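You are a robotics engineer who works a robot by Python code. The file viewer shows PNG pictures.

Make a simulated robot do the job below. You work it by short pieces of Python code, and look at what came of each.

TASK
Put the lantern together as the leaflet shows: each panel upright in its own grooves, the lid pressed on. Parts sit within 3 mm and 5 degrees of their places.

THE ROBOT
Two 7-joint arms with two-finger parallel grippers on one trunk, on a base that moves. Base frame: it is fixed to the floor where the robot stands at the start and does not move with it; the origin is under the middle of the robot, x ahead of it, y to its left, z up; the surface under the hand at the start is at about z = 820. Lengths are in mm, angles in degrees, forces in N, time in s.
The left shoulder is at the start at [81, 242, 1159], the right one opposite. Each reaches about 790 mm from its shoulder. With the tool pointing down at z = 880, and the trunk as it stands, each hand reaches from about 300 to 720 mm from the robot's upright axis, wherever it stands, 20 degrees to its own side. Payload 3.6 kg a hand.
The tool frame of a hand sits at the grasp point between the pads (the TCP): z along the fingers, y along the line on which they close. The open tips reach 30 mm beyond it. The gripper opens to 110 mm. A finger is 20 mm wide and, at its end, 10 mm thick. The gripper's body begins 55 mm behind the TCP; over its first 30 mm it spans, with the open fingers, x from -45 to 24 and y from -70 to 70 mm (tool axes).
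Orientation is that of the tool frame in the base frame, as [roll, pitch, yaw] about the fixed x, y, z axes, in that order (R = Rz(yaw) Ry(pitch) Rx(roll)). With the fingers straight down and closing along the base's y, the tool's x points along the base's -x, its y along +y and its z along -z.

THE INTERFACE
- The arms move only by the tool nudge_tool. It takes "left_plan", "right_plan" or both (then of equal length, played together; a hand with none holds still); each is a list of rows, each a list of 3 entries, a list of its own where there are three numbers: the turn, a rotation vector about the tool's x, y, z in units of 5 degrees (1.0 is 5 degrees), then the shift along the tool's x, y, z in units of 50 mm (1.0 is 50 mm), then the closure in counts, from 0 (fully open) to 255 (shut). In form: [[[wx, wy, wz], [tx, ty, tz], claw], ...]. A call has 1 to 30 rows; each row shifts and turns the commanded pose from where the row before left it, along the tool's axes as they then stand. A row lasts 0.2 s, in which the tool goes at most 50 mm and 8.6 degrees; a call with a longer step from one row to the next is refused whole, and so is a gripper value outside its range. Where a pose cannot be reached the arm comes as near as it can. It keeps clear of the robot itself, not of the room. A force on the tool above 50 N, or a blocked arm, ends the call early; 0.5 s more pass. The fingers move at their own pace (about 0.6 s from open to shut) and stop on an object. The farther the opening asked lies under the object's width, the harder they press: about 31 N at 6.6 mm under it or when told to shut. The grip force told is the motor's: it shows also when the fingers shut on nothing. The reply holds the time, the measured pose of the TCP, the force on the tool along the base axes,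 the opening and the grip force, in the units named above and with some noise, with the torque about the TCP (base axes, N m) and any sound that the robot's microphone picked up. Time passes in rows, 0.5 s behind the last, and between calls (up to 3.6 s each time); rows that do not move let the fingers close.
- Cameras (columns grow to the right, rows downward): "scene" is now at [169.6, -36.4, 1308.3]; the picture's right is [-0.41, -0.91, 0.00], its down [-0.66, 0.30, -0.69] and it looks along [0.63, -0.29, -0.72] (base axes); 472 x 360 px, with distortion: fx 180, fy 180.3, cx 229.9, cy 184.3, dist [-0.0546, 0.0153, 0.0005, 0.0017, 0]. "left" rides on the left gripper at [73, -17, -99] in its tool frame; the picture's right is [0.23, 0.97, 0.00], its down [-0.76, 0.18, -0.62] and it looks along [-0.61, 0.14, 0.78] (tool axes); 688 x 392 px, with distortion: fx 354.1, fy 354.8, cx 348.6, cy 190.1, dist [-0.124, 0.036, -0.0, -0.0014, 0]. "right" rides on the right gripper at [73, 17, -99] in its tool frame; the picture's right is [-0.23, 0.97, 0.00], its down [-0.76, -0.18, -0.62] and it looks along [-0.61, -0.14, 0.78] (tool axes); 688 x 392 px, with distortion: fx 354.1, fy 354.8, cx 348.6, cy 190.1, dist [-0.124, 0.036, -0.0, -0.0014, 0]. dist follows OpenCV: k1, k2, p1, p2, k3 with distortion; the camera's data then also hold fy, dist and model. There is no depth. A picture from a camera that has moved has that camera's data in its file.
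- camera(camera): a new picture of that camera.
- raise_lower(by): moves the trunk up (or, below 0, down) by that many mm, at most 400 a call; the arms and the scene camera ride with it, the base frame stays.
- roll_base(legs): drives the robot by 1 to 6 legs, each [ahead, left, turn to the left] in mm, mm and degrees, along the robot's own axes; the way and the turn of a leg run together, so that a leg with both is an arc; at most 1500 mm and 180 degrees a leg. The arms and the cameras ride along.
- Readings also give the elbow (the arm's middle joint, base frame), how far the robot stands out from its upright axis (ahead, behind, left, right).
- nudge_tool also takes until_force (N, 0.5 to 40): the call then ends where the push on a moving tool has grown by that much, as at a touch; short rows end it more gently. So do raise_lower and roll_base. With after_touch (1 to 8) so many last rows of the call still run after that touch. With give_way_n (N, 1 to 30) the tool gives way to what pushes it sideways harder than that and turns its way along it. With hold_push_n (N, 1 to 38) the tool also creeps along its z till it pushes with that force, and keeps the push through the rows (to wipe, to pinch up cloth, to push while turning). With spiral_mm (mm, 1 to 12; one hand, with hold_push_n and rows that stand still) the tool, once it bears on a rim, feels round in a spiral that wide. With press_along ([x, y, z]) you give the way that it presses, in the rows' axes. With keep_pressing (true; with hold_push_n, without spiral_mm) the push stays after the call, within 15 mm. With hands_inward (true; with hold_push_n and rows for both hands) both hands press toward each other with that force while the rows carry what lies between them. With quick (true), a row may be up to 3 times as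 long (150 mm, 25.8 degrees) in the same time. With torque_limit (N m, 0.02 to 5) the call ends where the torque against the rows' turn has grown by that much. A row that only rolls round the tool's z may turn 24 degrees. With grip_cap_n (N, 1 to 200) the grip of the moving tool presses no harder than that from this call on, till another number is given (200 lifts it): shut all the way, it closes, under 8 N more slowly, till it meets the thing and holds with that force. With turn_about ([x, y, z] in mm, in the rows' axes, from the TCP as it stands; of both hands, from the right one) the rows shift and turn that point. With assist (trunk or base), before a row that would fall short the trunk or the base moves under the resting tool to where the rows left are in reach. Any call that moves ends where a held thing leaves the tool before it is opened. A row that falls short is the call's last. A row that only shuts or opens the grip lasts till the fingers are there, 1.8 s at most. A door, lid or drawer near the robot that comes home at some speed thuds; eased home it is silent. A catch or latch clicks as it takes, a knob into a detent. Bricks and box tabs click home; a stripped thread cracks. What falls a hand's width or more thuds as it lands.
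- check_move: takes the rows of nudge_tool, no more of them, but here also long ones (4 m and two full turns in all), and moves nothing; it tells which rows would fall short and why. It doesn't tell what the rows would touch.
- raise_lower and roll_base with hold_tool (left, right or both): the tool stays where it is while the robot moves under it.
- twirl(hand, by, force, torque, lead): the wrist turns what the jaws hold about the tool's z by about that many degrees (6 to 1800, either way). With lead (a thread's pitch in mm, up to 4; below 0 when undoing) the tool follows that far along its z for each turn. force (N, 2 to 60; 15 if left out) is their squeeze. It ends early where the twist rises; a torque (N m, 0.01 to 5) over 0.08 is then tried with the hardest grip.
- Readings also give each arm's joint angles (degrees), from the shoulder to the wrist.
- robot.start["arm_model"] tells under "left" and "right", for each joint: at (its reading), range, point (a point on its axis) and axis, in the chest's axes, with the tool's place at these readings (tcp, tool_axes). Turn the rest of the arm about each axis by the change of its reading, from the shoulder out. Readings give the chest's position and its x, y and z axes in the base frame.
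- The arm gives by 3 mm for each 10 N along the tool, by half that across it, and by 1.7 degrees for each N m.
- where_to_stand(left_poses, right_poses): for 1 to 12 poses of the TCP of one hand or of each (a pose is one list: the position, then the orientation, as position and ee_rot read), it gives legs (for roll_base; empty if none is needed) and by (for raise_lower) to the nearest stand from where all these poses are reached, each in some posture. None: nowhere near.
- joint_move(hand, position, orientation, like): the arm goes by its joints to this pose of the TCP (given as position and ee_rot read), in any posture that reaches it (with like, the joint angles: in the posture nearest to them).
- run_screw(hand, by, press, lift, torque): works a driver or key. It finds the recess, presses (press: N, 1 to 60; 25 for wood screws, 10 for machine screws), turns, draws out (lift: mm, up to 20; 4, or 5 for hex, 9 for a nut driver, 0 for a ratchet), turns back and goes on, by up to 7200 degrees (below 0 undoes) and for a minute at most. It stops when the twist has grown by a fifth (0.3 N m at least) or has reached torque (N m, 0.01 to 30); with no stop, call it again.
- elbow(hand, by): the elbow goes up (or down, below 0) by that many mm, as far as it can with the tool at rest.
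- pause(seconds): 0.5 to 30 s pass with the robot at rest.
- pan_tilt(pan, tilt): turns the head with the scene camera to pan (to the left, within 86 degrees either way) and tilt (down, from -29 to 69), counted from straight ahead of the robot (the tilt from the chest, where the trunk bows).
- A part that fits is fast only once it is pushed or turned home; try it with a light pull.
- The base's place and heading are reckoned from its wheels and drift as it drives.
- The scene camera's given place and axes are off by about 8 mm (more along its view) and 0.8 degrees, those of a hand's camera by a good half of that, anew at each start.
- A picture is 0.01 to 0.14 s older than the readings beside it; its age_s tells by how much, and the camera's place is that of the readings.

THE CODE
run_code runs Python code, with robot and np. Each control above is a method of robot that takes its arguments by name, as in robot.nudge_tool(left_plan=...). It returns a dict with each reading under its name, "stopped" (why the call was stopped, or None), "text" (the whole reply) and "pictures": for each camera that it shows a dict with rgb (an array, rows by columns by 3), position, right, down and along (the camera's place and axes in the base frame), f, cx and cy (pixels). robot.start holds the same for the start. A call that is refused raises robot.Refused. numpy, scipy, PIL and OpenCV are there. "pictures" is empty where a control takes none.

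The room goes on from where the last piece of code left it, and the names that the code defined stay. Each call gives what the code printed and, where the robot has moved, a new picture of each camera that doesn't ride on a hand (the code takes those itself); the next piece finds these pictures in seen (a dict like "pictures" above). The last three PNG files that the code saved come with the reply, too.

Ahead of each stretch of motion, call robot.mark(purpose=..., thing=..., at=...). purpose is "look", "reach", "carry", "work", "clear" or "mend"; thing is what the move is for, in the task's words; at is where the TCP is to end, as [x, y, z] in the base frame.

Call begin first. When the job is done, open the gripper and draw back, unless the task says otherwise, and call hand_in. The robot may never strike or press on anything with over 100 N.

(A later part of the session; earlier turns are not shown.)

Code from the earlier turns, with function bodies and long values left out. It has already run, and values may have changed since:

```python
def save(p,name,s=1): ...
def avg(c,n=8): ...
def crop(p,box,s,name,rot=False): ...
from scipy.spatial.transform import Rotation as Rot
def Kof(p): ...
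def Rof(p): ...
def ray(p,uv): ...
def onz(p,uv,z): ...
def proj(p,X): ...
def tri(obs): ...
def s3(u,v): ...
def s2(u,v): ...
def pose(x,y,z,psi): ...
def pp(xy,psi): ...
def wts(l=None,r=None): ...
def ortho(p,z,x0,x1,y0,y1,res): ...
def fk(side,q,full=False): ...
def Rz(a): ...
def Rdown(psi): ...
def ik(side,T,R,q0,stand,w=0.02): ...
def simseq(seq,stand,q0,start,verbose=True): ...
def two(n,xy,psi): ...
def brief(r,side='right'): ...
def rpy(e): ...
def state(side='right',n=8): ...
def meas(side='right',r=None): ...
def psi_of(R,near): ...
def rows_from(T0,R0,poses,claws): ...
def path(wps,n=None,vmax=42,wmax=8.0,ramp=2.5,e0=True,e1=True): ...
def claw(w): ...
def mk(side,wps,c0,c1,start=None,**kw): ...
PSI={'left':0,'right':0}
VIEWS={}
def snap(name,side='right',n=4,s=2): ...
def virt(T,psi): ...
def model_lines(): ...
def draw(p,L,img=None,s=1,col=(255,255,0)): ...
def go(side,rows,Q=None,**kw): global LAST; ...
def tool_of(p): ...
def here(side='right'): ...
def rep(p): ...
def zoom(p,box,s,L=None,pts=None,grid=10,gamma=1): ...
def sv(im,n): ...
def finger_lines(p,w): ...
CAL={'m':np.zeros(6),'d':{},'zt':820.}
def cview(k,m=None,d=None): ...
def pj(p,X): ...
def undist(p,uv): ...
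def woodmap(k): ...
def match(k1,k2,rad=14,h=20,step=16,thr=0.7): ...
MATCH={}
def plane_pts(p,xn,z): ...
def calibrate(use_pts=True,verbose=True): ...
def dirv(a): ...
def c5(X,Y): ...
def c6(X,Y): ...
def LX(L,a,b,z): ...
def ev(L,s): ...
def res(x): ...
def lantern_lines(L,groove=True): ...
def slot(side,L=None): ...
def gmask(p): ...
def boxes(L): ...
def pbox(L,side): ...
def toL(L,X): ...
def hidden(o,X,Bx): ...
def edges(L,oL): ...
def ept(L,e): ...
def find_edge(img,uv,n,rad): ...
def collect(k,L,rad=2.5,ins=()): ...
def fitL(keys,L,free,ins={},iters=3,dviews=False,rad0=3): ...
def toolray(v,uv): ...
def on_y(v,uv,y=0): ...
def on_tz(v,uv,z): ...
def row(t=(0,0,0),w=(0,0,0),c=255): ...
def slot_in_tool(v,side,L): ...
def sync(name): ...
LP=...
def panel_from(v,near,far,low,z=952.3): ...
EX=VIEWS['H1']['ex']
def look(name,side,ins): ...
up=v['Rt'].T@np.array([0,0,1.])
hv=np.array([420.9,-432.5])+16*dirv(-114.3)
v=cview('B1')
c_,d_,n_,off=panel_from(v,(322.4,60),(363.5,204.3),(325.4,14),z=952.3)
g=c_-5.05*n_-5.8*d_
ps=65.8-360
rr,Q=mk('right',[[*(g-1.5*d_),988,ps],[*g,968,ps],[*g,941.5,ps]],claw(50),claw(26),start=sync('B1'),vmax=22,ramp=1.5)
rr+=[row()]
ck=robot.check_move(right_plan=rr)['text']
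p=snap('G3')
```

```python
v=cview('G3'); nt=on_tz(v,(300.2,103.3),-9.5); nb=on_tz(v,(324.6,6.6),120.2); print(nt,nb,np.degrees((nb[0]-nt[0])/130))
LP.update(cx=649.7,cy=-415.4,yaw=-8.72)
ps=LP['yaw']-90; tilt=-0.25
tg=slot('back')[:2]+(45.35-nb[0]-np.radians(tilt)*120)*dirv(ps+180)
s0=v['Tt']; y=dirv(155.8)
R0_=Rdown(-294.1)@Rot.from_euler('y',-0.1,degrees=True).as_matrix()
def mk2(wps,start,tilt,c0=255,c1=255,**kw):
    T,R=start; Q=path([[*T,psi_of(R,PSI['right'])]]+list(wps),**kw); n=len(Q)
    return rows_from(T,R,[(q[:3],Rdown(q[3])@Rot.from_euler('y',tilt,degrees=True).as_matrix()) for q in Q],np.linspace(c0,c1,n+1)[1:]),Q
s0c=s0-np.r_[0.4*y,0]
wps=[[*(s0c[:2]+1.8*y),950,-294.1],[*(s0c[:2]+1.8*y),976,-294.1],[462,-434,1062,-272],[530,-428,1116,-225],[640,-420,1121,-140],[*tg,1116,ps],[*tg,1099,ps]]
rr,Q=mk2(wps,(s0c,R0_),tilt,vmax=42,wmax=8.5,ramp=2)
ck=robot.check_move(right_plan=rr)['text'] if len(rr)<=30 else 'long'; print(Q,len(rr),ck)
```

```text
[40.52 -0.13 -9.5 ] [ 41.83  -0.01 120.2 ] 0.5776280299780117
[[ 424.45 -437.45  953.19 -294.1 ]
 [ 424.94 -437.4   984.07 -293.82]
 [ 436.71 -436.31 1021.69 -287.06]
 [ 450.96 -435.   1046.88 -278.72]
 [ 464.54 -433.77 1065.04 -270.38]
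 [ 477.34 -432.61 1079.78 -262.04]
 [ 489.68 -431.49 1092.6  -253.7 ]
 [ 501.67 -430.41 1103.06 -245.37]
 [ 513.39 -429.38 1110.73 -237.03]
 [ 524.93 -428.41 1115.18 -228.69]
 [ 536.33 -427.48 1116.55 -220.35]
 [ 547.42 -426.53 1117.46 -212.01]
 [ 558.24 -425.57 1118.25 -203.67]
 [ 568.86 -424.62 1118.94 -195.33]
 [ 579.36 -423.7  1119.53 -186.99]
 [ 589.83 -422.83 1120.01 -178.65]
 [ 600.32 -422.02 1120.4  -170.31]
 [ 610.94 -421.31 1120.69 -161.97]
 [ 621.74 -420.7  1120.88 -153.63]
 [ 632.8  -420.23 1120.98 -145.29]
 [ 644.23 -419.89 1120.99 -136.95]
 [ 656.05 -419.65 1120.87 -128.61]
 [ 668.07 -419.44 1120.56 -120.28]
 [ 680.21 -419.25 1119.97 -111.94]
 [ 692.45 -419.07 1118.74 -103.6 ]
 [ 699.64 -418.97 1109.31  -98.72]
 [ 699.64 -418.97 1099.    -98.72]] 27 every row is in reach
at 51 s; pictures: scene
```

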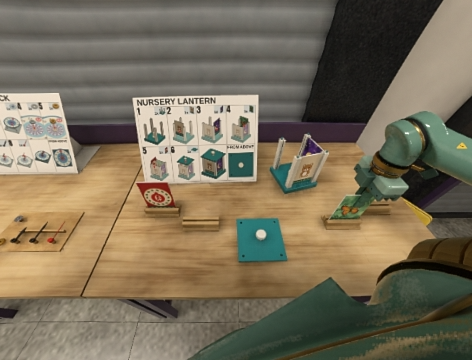

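```python
tilt=-0.32
tg=slot('back')[:2]+(45.35-nb[0]-np.radians(tilt)*120)*dirv(ps+180)
wps=[[*(s0c[:2]+1.8*y),950,-294.1],[*(s0c[:2]+1.8*y),976,-294.1],[462,-434,1062,-272],[530,-428,1116,-225],[640,-420,1121,-140],[*tg,1117,ps],[*tg,1099,ps]]
rr,Q=mk2(wps,(s0c,R0_),tilt,vmax=42,wmax=8.5,ramp=3)
ck=robot.check_move(right_plan=rr)['text']; print(len(rr),ck)
assert ck.startswith('every row')
robot.mark(purpose='carry',thing='butterfly panel',at=[float(tg[0]),float(tg[1]),1099])
go('right',rr,Q)
v,L2,E=look('H7','back',['front','right'])
print('down in tool',v['Rt'].T@[0,0,-130])
```

```text
28 every row is in reach
t 56.9 stopped None | pos [700.1, -418.9, 1097.7] rot [-180.0, 0.2, 81.6] F [0.5, 0.3, -0.2] T [0.01, 0.0, 0.0] w 2.0 g 31.4 
   q [121.4, 56.2, -100.8, 66.6, -127.2, 126.9, -116.7] chest [212.4, 48.4, 1163.8] [148.0, 49.9, -0.2]
  >> right joints allow a turn about the tool's z of: [300.0, -60.0]
cam-derived [ 698.36 -416.61 1096.75] [-179.98    0.27   81.62] psi -98.38
['H7'] {'H7': 59} {'cx': (649.11, 0.1), 'cy': (-415.38, 0.09), 'yaw': (-8.74, 0.09)} med res px 0.12
slot ends in tool
 [[ 40.1    1.32 124.36]
 [-51.5    0.74 124.79]]
down in tool [  0.6    0.04 130.  ]
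at 57 s; pictures: scene, H7.png, a.png, b.png
```

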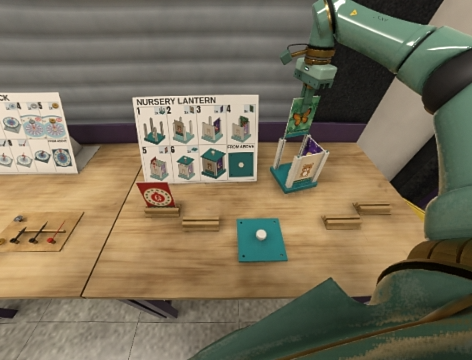

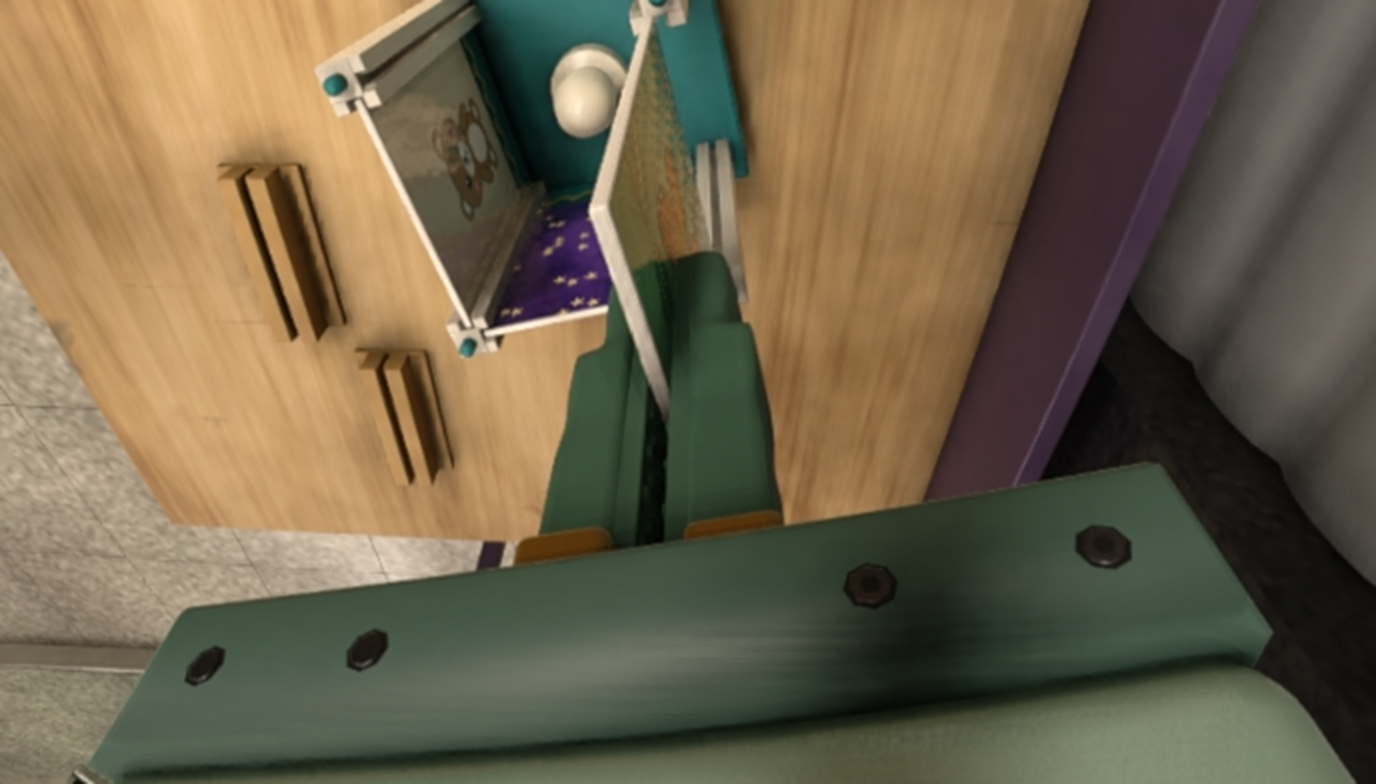

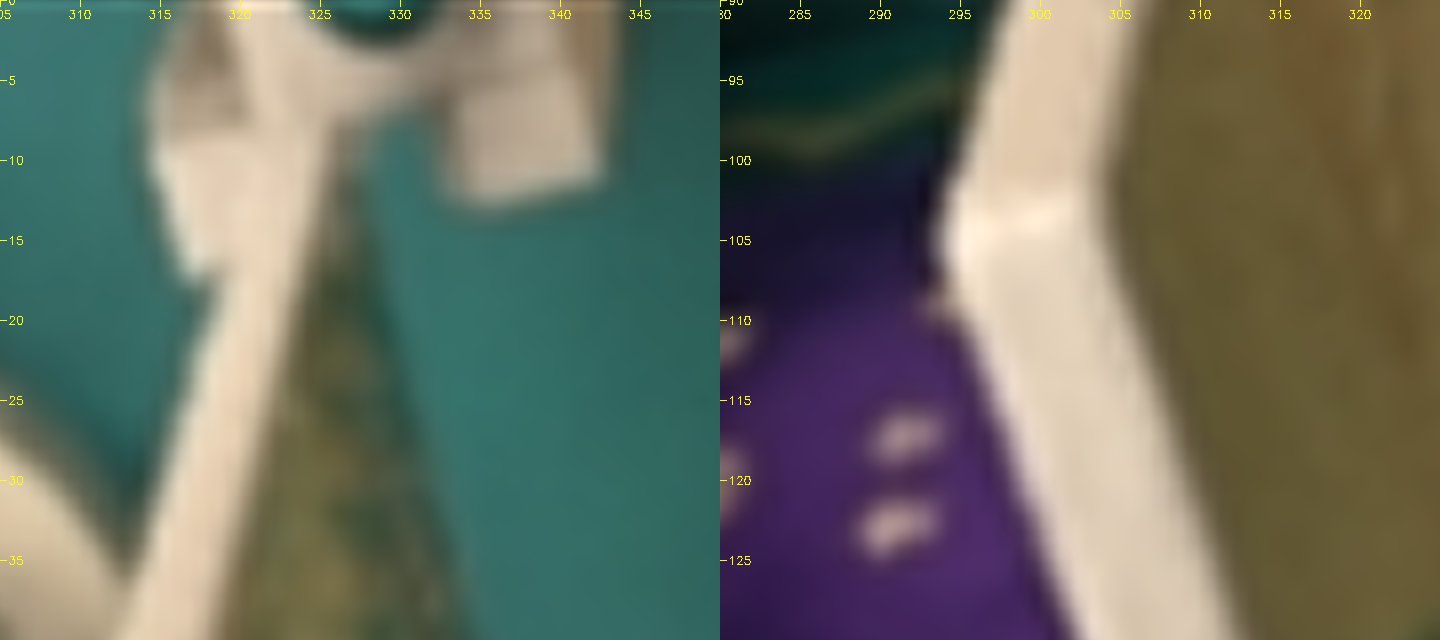

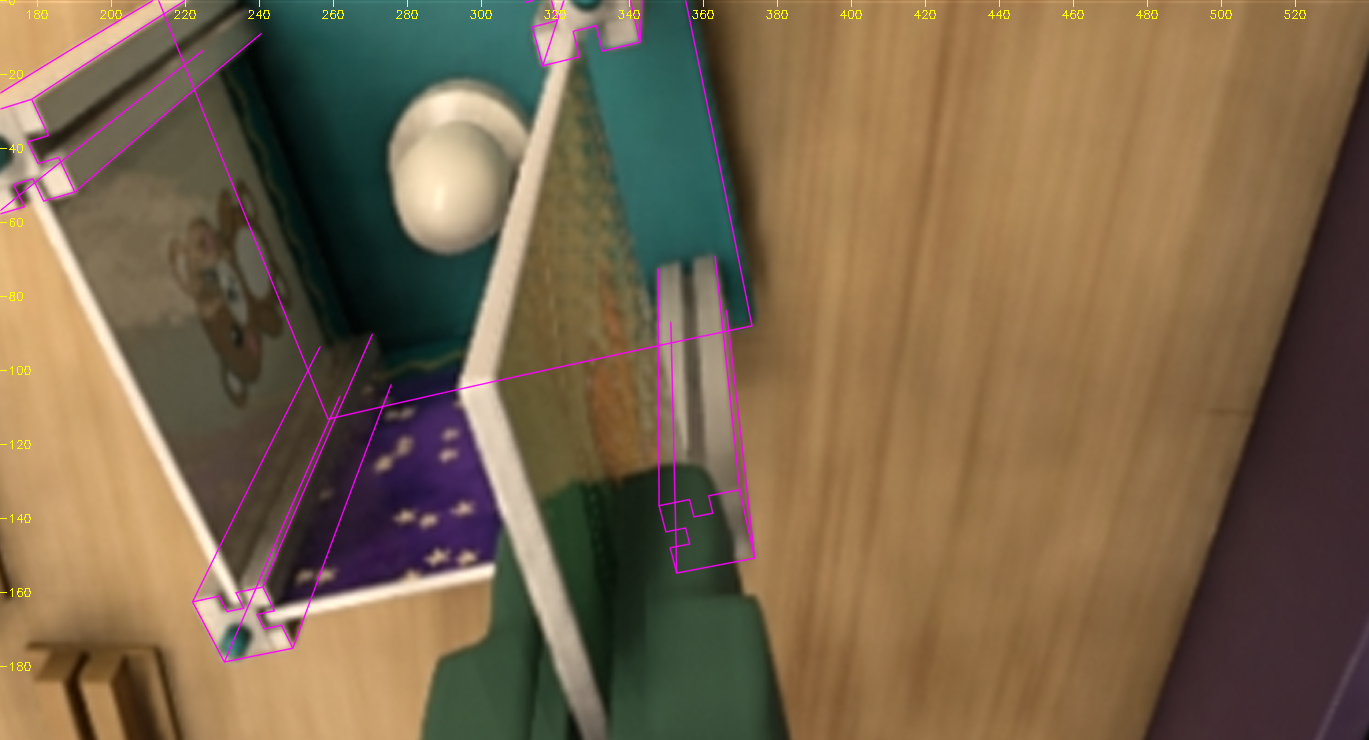

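```python
print('groove end',on_tz(v,(330,6.9),124.4),'corner',on_tz(v,(323.3,6.8),120.2))
robot.mark(purpose='carry',thing='butterfly panel',at=[699.7,-419,1094.5])
go('right',[row((-1.3,1.0,1),(0,0,0.2)),row((-0.9,0.7,1.3),(0,0,0.15))],until_force=3)
v,L2,E=look('H8','back',['front','right'])
print('down in tool',v['Rt'].T@[0,0,-130])
```

```text
groove end [ 40.25   2.61 124.4 ] corner [ 41.9   -0.77 120.2 ]
t 57.8 stopped None | pos [699.6, -419.5, 1095.8] rot [-179.8, 0.5, 81.1] F [0.0, 0.5, -0.5] T [-0.02, 0.0, 0.03] w 2.0 g 31.0 
   q [121.2, 55.9, -101.0, 65.7, -127.3, 126.7, -116.9] chest [212.5, 48.4, 1163.8] [148.0, 49.9, -0.2]
  >> right joints allow a turn about the tool's z of: [300.0, -60.0]
cam-derived [ 700.03 -420.87 1094.35] [-179.7     0.52   81.23] psi -98.77
['H8'] {'H8': 56} {'cx': (649.26, 0.13), 'cy': (-416.52, 0.09), 'yaw': (-8.77, 0.11)} med res px 0.17
slot ends in tool
 [[ 43.45  -0.29 121.77]
 [-48.15  -0.28 122.59]]
down in tool [  1.17   0.69 129.99]
at 58 s; pictures: scene, H8.png, a.png, b.png
```

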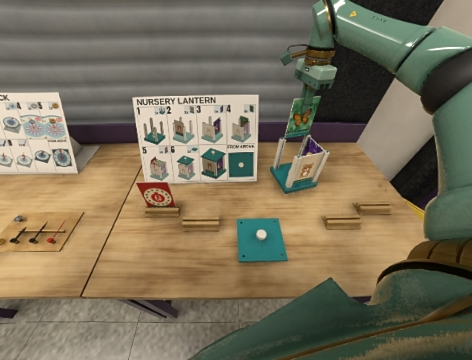

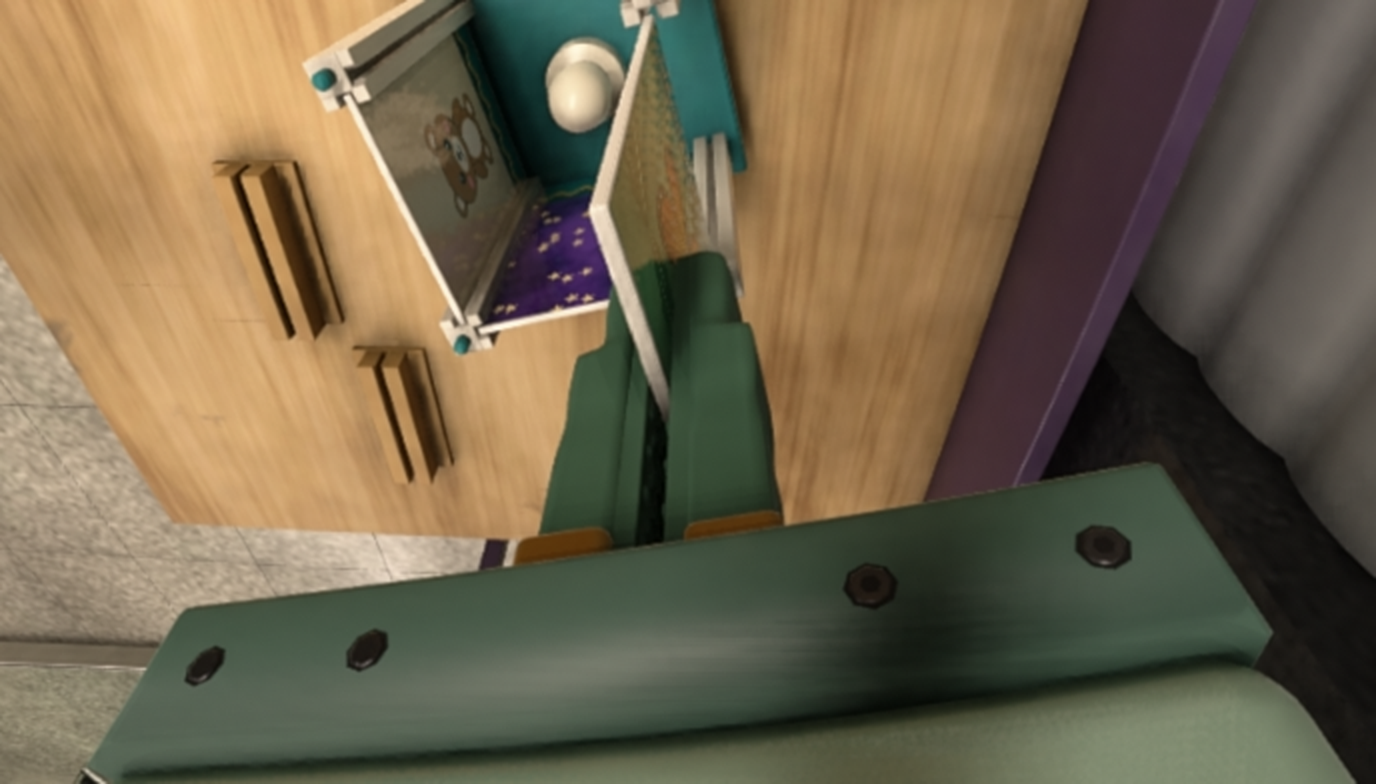

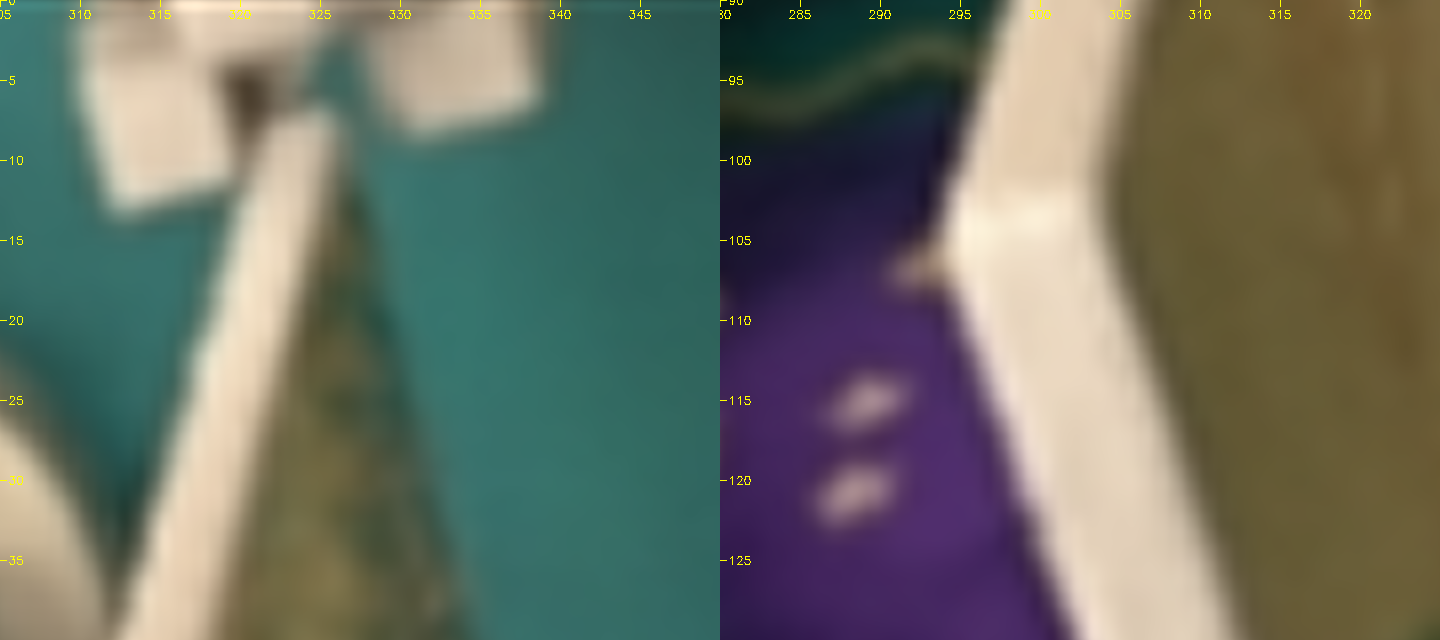

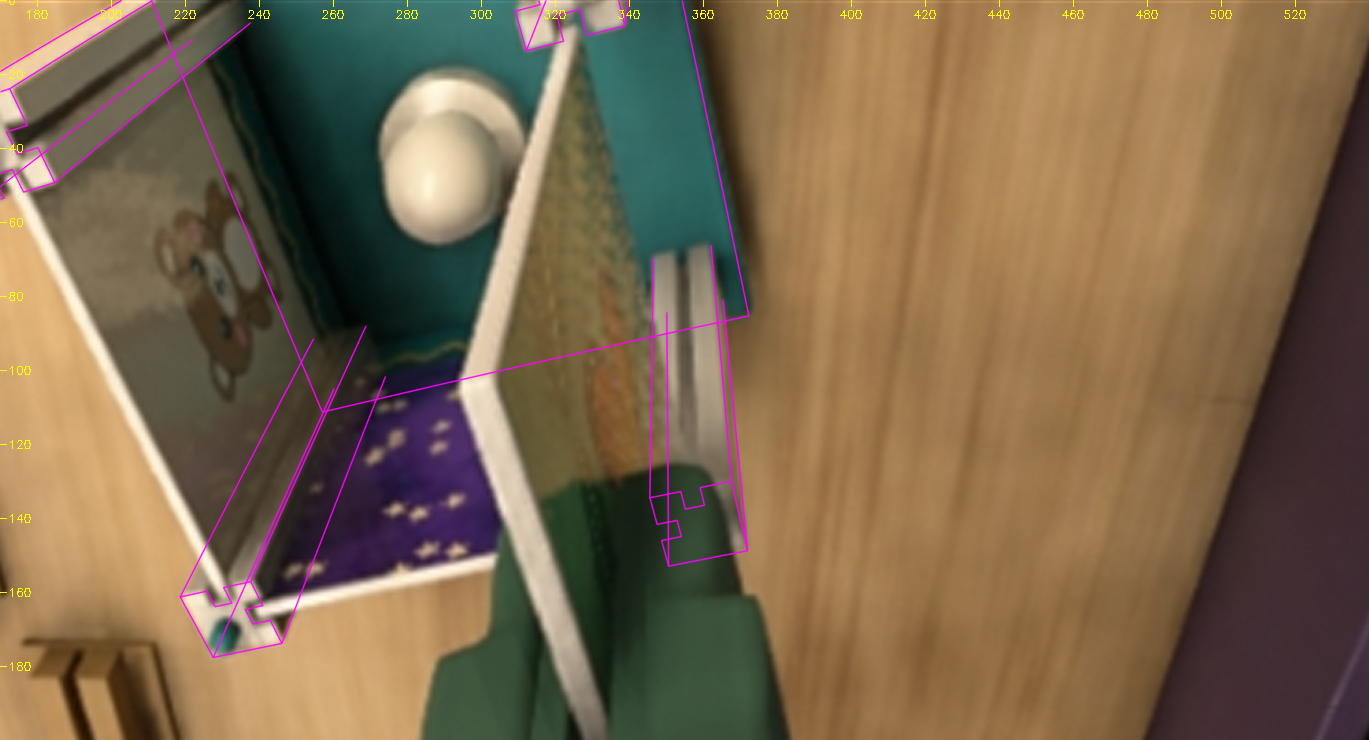

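```python
dn=np.array([0.85,0.3,130])/130
robot.mark(purpose='carry',thing='butterfly panel',at=[699.7,-419.5,961])
rr=[row((0.8,0.1,0.4)),row(dn*1.6),row(dn*2.5),row(dn*4)]+[row(dn*10)]*13
go('right',rr,until_force=4)
p=snap('H9'); rep(p)
```

```text
t 61.7 stopped stopped in row 11 (right hand): the force on the tool changed by as much as was asked; the commanded pose now lies on the row's line, as far along as the tool got | pos [700.3, -420.3, 1030.0] rot [-179.6, 0.6, 81.1] F [-2.5, 0.4, 0.2] T [0.03, 0.15, 0.01] w 2.0 g 30.6 
   q [111.8, 58.5, -97.7, 69.8, -124.6, 116.9, -109.4] chest [212.1, 48.4, 1163.9] [148.0, 49.9, -0.2]
  >> right joints allow a turn about the tool's z of: [300.0, -60.0]
  >> stopped in row 11 (right hand): the force on the tool changed by as much as was asked; the commanded pose now lies on the row's line, as far along as the tool got
cam-derived [ 701.11 -419.2  1030.44] [-179.6     0.48   81.25] psi -98.75
at 62 s; pictures: scene, H9.png
```

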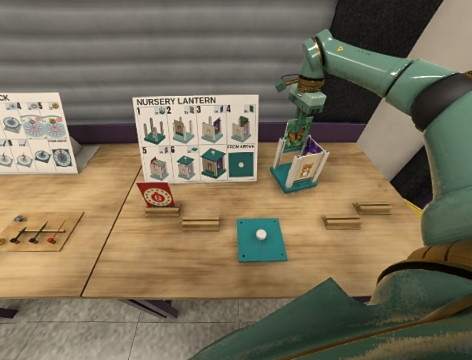

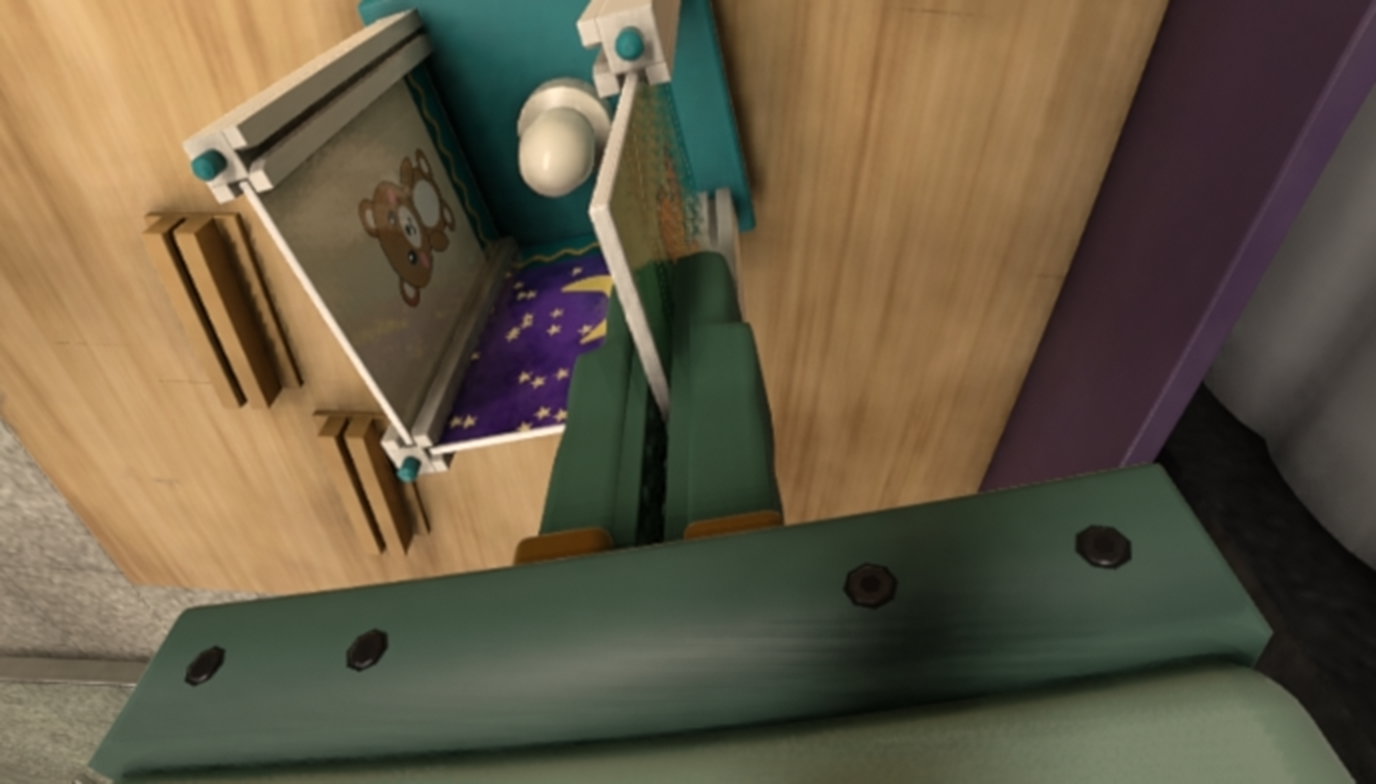

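```python
VIEWS['H9']['ex']=EX; VIEWS['H9']['Tn'],VIEWS['H9']['Rn']=tool_of(VIEWS['H9'])
L2,_=fitL(['H9'],LP,['cx','cy','yaw'],ins={'H9':['front','right']}); v=cview('H9'); print(slot_in_tool(v,'back',L2),v['Rt'].T@[0,0,-130])
sv(zoom(v,(280,0,350,120),9,grid=10),'a.png')
```

```text
['H9'] {'H9': 66} {'cx': (649.43, 0.1), 'cy': (-415.82, 0.06), 'yaw': (-8.92, 0.07)} med res px 0.12
[[ 41.63  -1.16  57.9 ]
 [-49.97  -1.42  58.68]] [  1.1    0.9  129.99]
at 62 s; pictures: a.png
```

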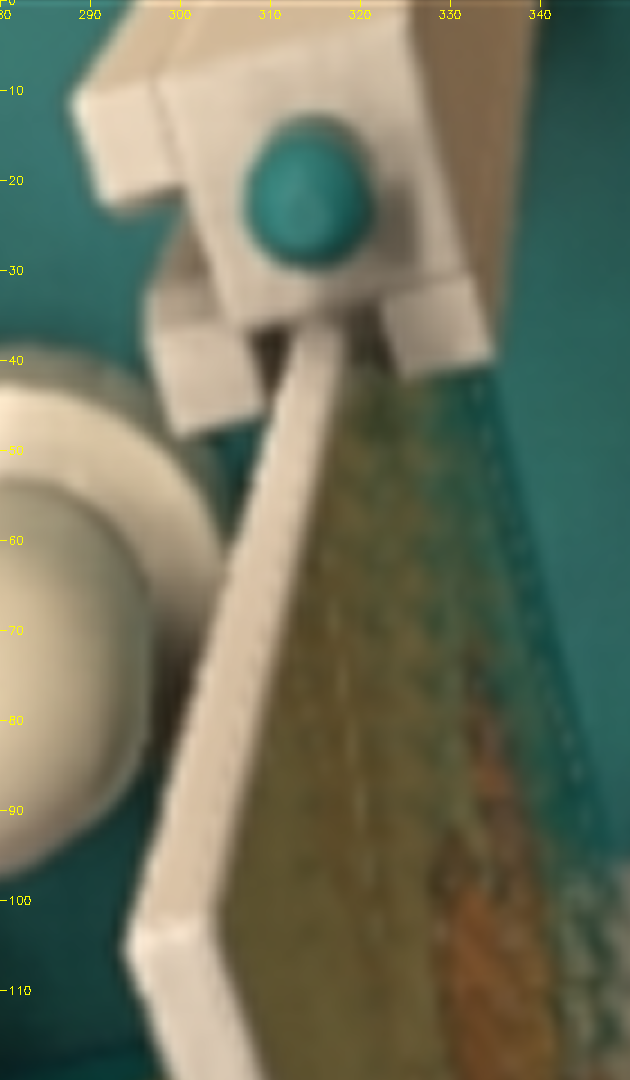

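```python
dn=np.array([0.9,0.0,130])/130
robot.mark(purpose='carry',thing='butterfly panel',at=[699.5,-419.3,961])
rr=[row((0,-0.8,2),(-0.18,0,0)),row((0,-0.55,3),(-0.12,0,0))]+[row(dn*10)]*7
go('right',rr,until_force=5)
p=snap('H10'); rep(p)
```

```text
t 65.5 stopped stopped in row 9 (right hand): the force on the tool changed by as much as was asked; the commanded pose now lies on the row's line, as far along as the tool got | pos [700.3, -419.2, 960.9] rot [179.9, 0.6, 81.2] F [1.3, -1.7, 0.2] T [0.05, -0.02, 0.01] w 2.0 g 30.5 
   q [102.0, 60.1, -95.1, 72.4, -122.1, 106.0, -102.7] chest [212.6, 48.3, 1163.8] [148.0, 49.9, -0.2]
  >> right joints allow a turn about the tool's z of: [290.0, -70.0]
  >> stopped in row 9 (right hand): the force on the tool changed by as much as was asked; the commanded pose now lies on the row's line, as far along as the tool got
cam-derived [ 699.5  -418.97  959.93] [179.85   0.45  81.22] psi -98.78
at 66 s; pictures: scene, H10.png
```

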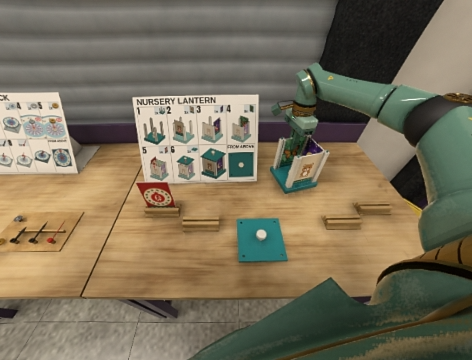

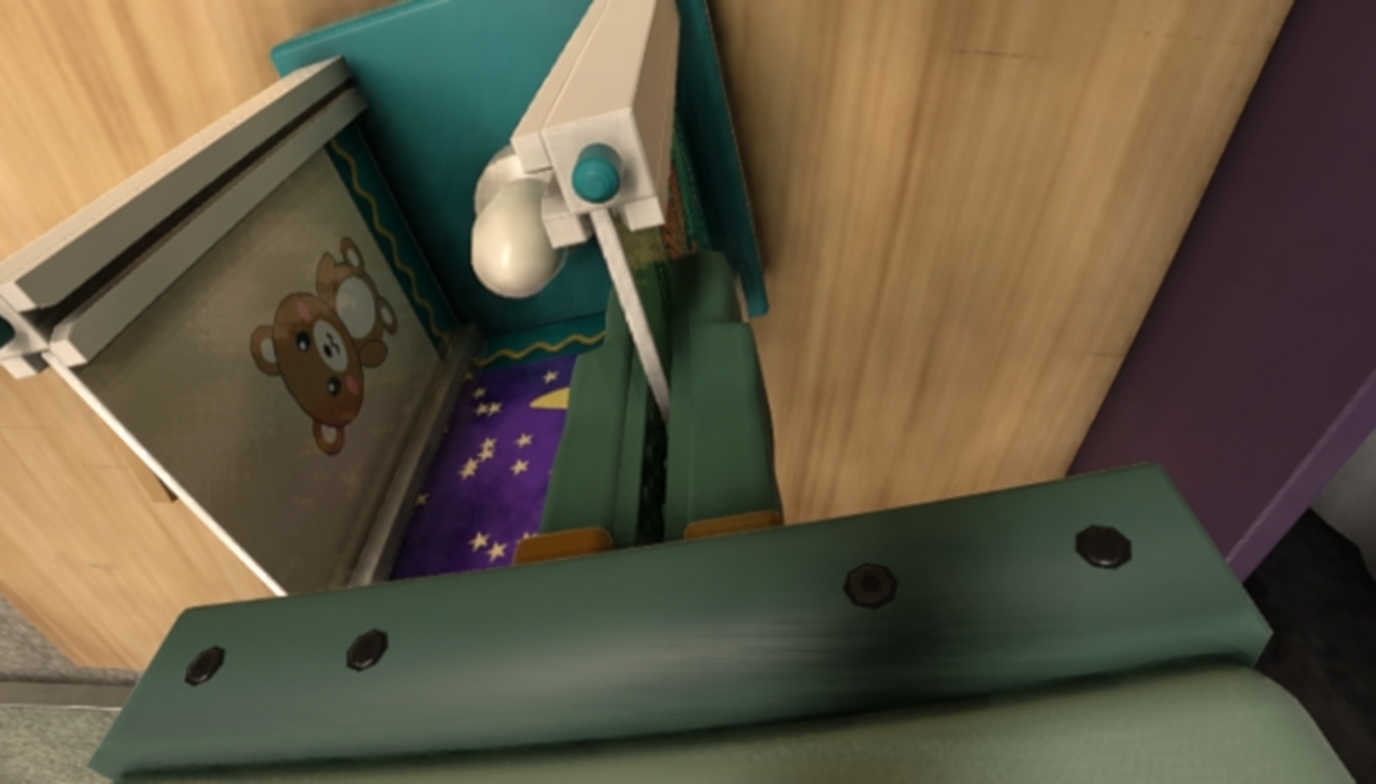

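```python
v=cview('H10'); up=v['Rt'].T@np.array([0,0,1.])
robot.mark(purpose='clear',thing='butterfly panel',at=[699.5,-419,1017])
go('right',[row(c=claw(24)),row(up*12,c=claw(24)),row(up*25,c=claw(28)),row(up*20,c=claw(32))])
p=snap('A3'); rep(p)
hv=np.array([709.2,63.8])+16*dirv(65.7)
rr,Q=mk('right',[[660,-320,1036,-102],[665,-110,1040,-108],[*hv,1017,-114.3]],claw(32),claw(50),start=sync('A3'),vmax=46,ramp=2.5)
ck=robot.check_move(right_plan=rr)['text']; print(len(rr),ck)
if ck.startswith('every row'):
    robot.mark(purpose='reach',thing='red panel',at=[float(hv[0]),float(hv[1]),1020])
    go('right',rr,Q); p=snap('D1'); rep(p)
    sv(zoom(cview('D1'),(270,0,410,215),6,gamma=.8),'a.png')
```

```text
t 67.3 stopped None | pos [698.6, -421.0, 1018.8] rot [179.9, 0.5, 81.2] F [-0.2, -0.2, -0.2] T [-0.01, -0.03, -0.04] w 32.5 g 0.0 
   q [110.3, 59.7, -96.9, 71.8, -124.3, 115.0, -107.6] chest [212.4, 48.3, 1163.8] [148.0, 49.9, -0.2]
  >> right joints allow a turn about the tool's z of: [300.0, -70.0]
cam-derived [ 697.99 -421.08 1018.47] [179.97   0.53  81.23] psi -98.77
14 every row is in reach
t 70.6 stopped None | pos [718.6, 82.7, 1019.3] rot [179.8, 0.2, 65.4] F [0.6, 0.5, 0.1] T [-0.01, 0.0, 0.02] w 50.4 g 0.1 
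   q [104.8, -3.9, -87.7, 54.0, -126.2, 116.2, -46.4] chest [213.8, 48.7, 1162.8] [147.9, 49.9, -0.2]
  >> right joints allow a turn about the tool's z of: [230.0, -130.0]
cam-derived [ 719.69   83.49 1019.64] [179.74   0.25  65.59] psi -114.41
at 71 s; pictures: scene, A3.png, D1.png, a.png
```

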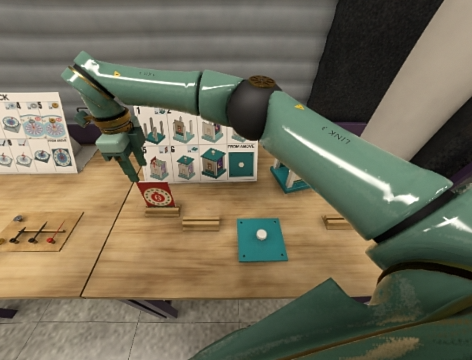

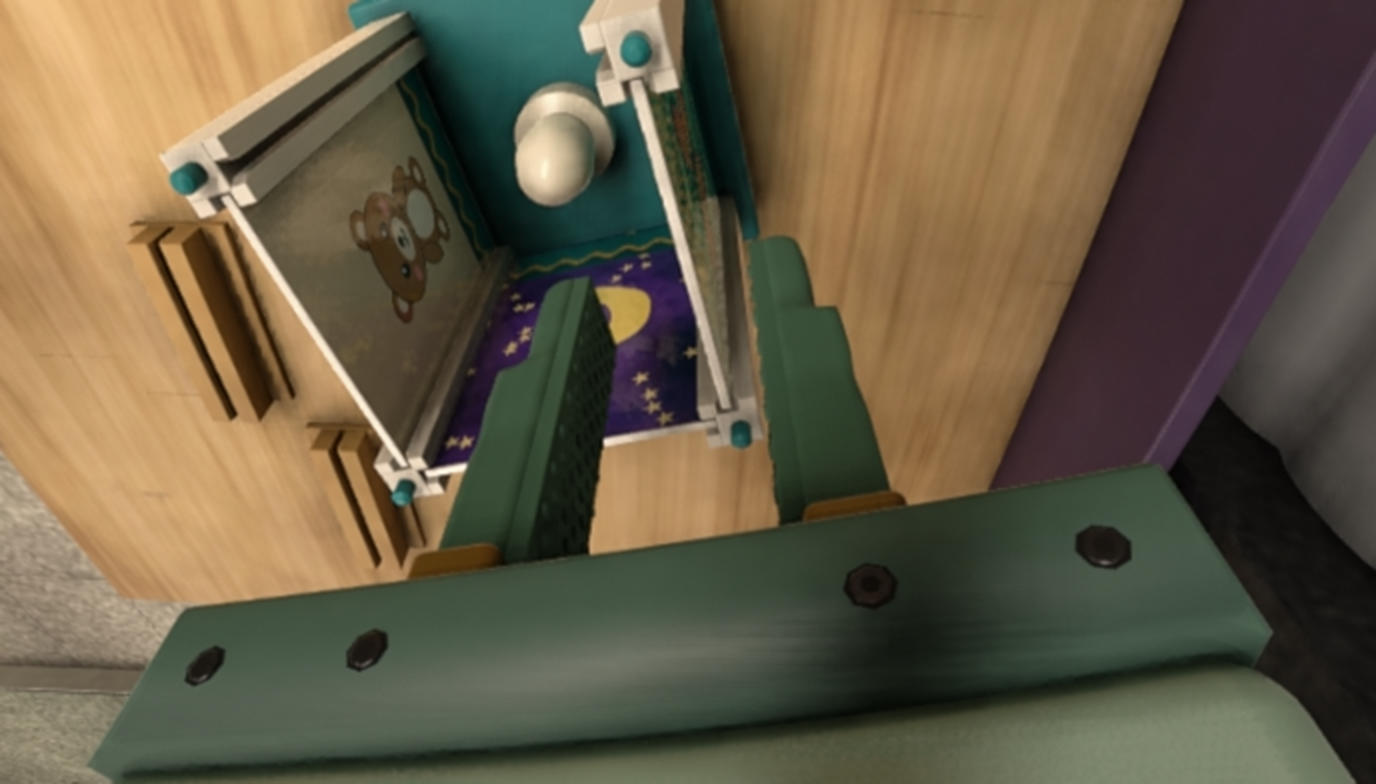

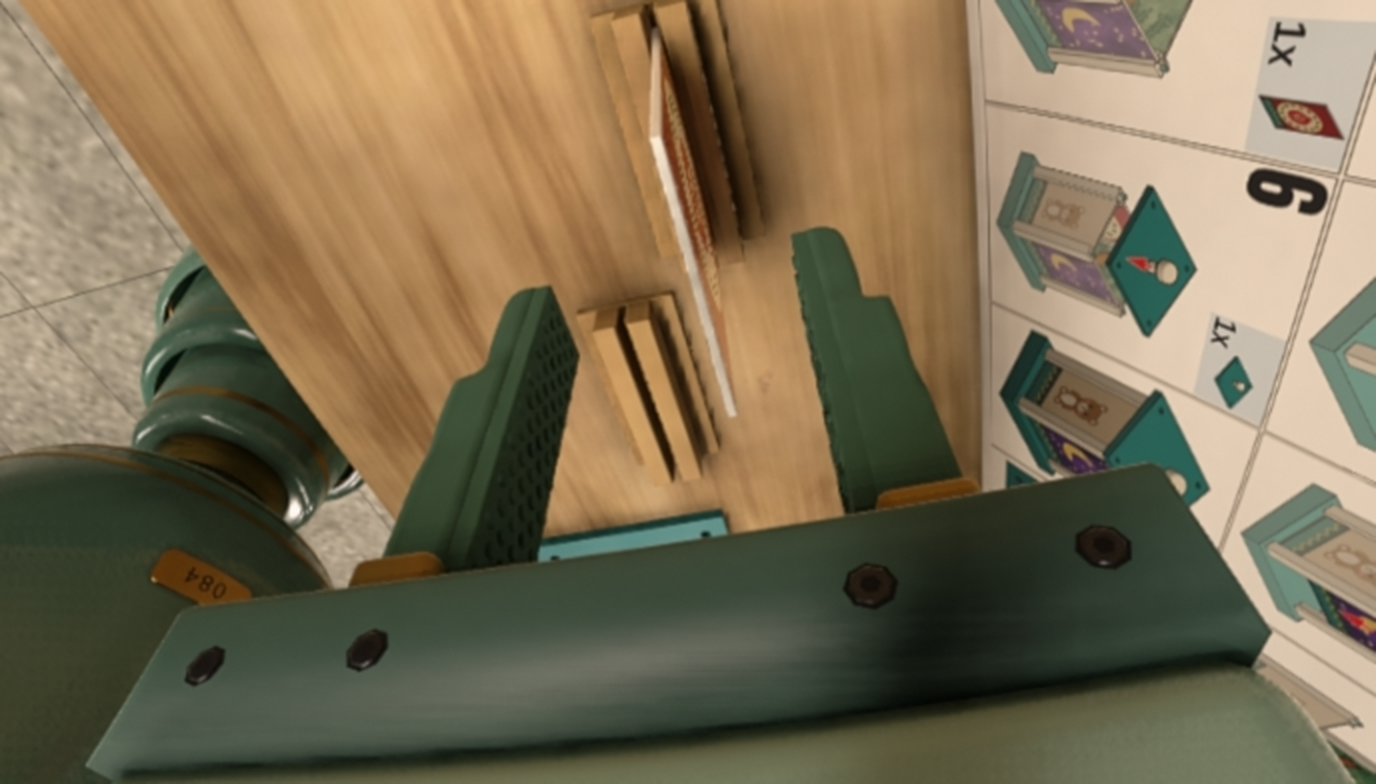

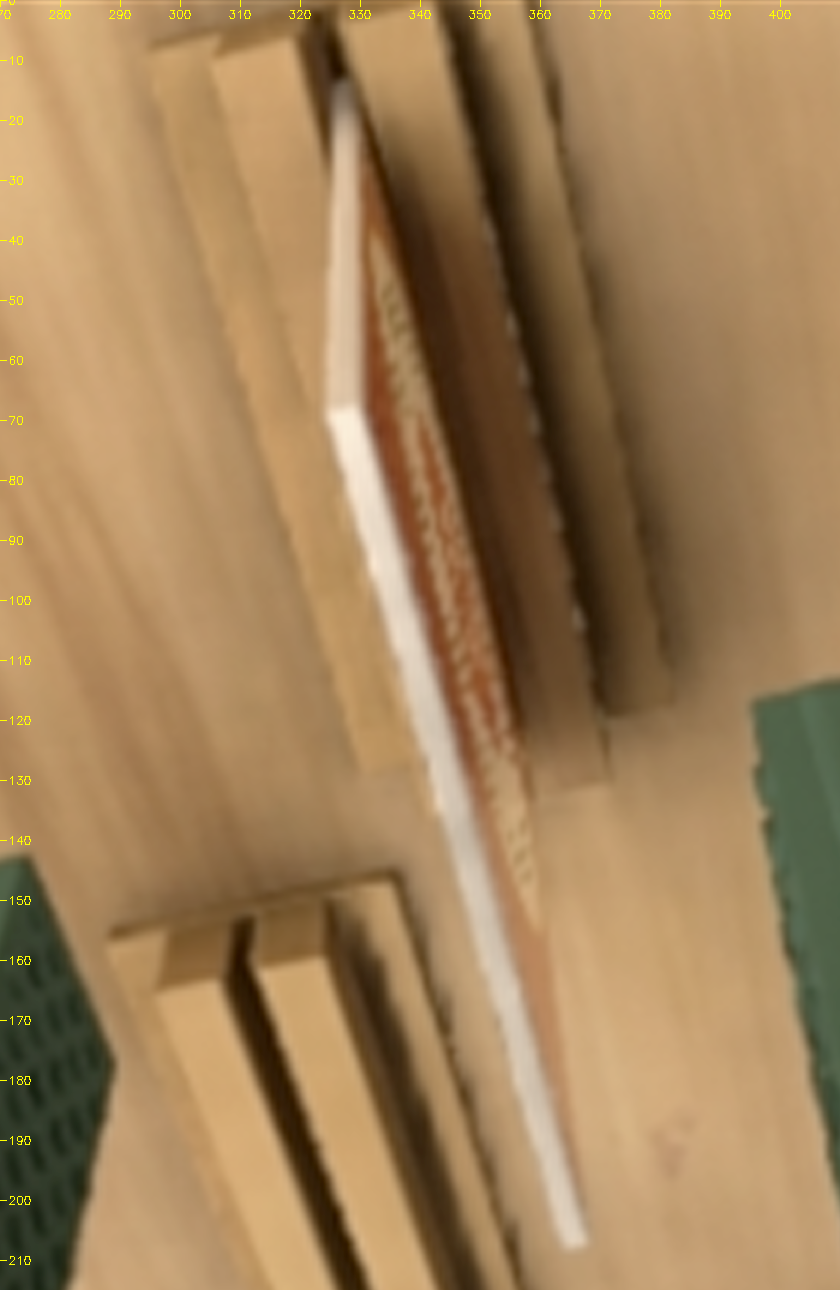

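```python
for k in VIEWS:
    if 'Tn' not in VIEWS[k]: VIEWS[k]['Tn'],VIEWS[k]['Rn']=tool_of(VIEWS[k])
for pr in [('R1b','D1'),('R0','D1'),('M1','D1'),('G2','D1'),('H4','D1'),('H1','A3'),('R2','A3'),('A1','A3')]: MATCH[pr]=match(*pr,rad=7); print(pr,len(MATCH[pr]),end=' ')
calibrate(verbose=False); print(CAL['m'],CAL['zt'],CAL['d']['D1'])
v=cview('D1')
c_,d_,n_,off=panel_from(v,(327.1,67.8),(365.8,207.8),(327.6,20),z=952.3); print(c_,off)
print([(onz(v,uv,841)[:2]-c_)@n_ for uv in[(319,6.3),(326.7,4.2)]])
fitL(['A3'],LP,['cx','cy','yaw'],ins={'A3':['front','right','back']});
print(v['Tt'])
```

```text
('R1b', 'D1') 34 ('R0', 'D1') 67 ('M1', 'D1') 44 ('G2', 'D1') 49 ('H4', 'D1') 5 ('H1', 'A3') 43 ('R2', 'A3') 23 ('A1', 'A3') 32 [ 4.5   4.94 -0.61 -0.15  0.09  0.07] 818.3732913014595 [-1.14 -0.41  0.2  -0.02  0.01  0.02]
near [727.58 104.35 952.3 ] far [689.92  20.94 952.3 ] W 91.52 psi -114.30 low point [723.76 106.08 847.48] offset along tool y -4.19
[708.75  62.65] -5.212584477435737
[np.float64(-8.375042565298084), np.float64(-2.55027581781657)]
['A3'] {'A3': 58} {'cx': (649.45, 0.07), 'cy': (-416.28, 0.05), 'yaw': (-8.79, 0.05)} med res px 0.06
[ 718.55   83.08 1019.84]
at 71 s; pictures: none, as the robot has not moved
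```

```python
g=c_-5.35*n_-6.0*d_; ps=-114.3
rr,Q=mk('right',[[*(g-1.5*d_),988,ps],[*g,968,ps],[*g,941.5,ps]],claw(50),claw(26),start=sync('D1'),vmax=22,ramp=1.5)
rr+=[row()]
ck=robot.check_move(right_plan=rr)['text']; print(len(rr),ck,g)
assert ck.startswith('every row')
robot.mark(purpose='reach',thing='red panel',at=[float(g[0]),float(g[1]),941.5])
go('right',rr,Q); p=snap('G4'); rep(p)
sv(zoom(cview('G4'),(280,0,370,130),8,gamma=.8),'a.png')
```

```text
7 every row is in reach [706.34  70.32]
t 72.8 stopped None | pos [704.8, 67.7, 939.2] rot [-179.9, -0.2, 65.5] F [0.7, -0.4, 0.0] T [0.01, 0.03, 0.01] w 2.5 g 31.2 
   q [94.4, 1.7, -87.1, 63.9, -131.1, 109.3, -38.8] chest [213.0, 47.9, 1163.2] [148.0, 49.9, -0.2]
  >> right joints allow a turn about the tool's z of: [220.0, -140.0]
cam-derived [705.41  67.24 937.84] [-179.94   -0.22   65.47] psi -114.53
at 73 s; pictures: scene, G4.png, a.png
```

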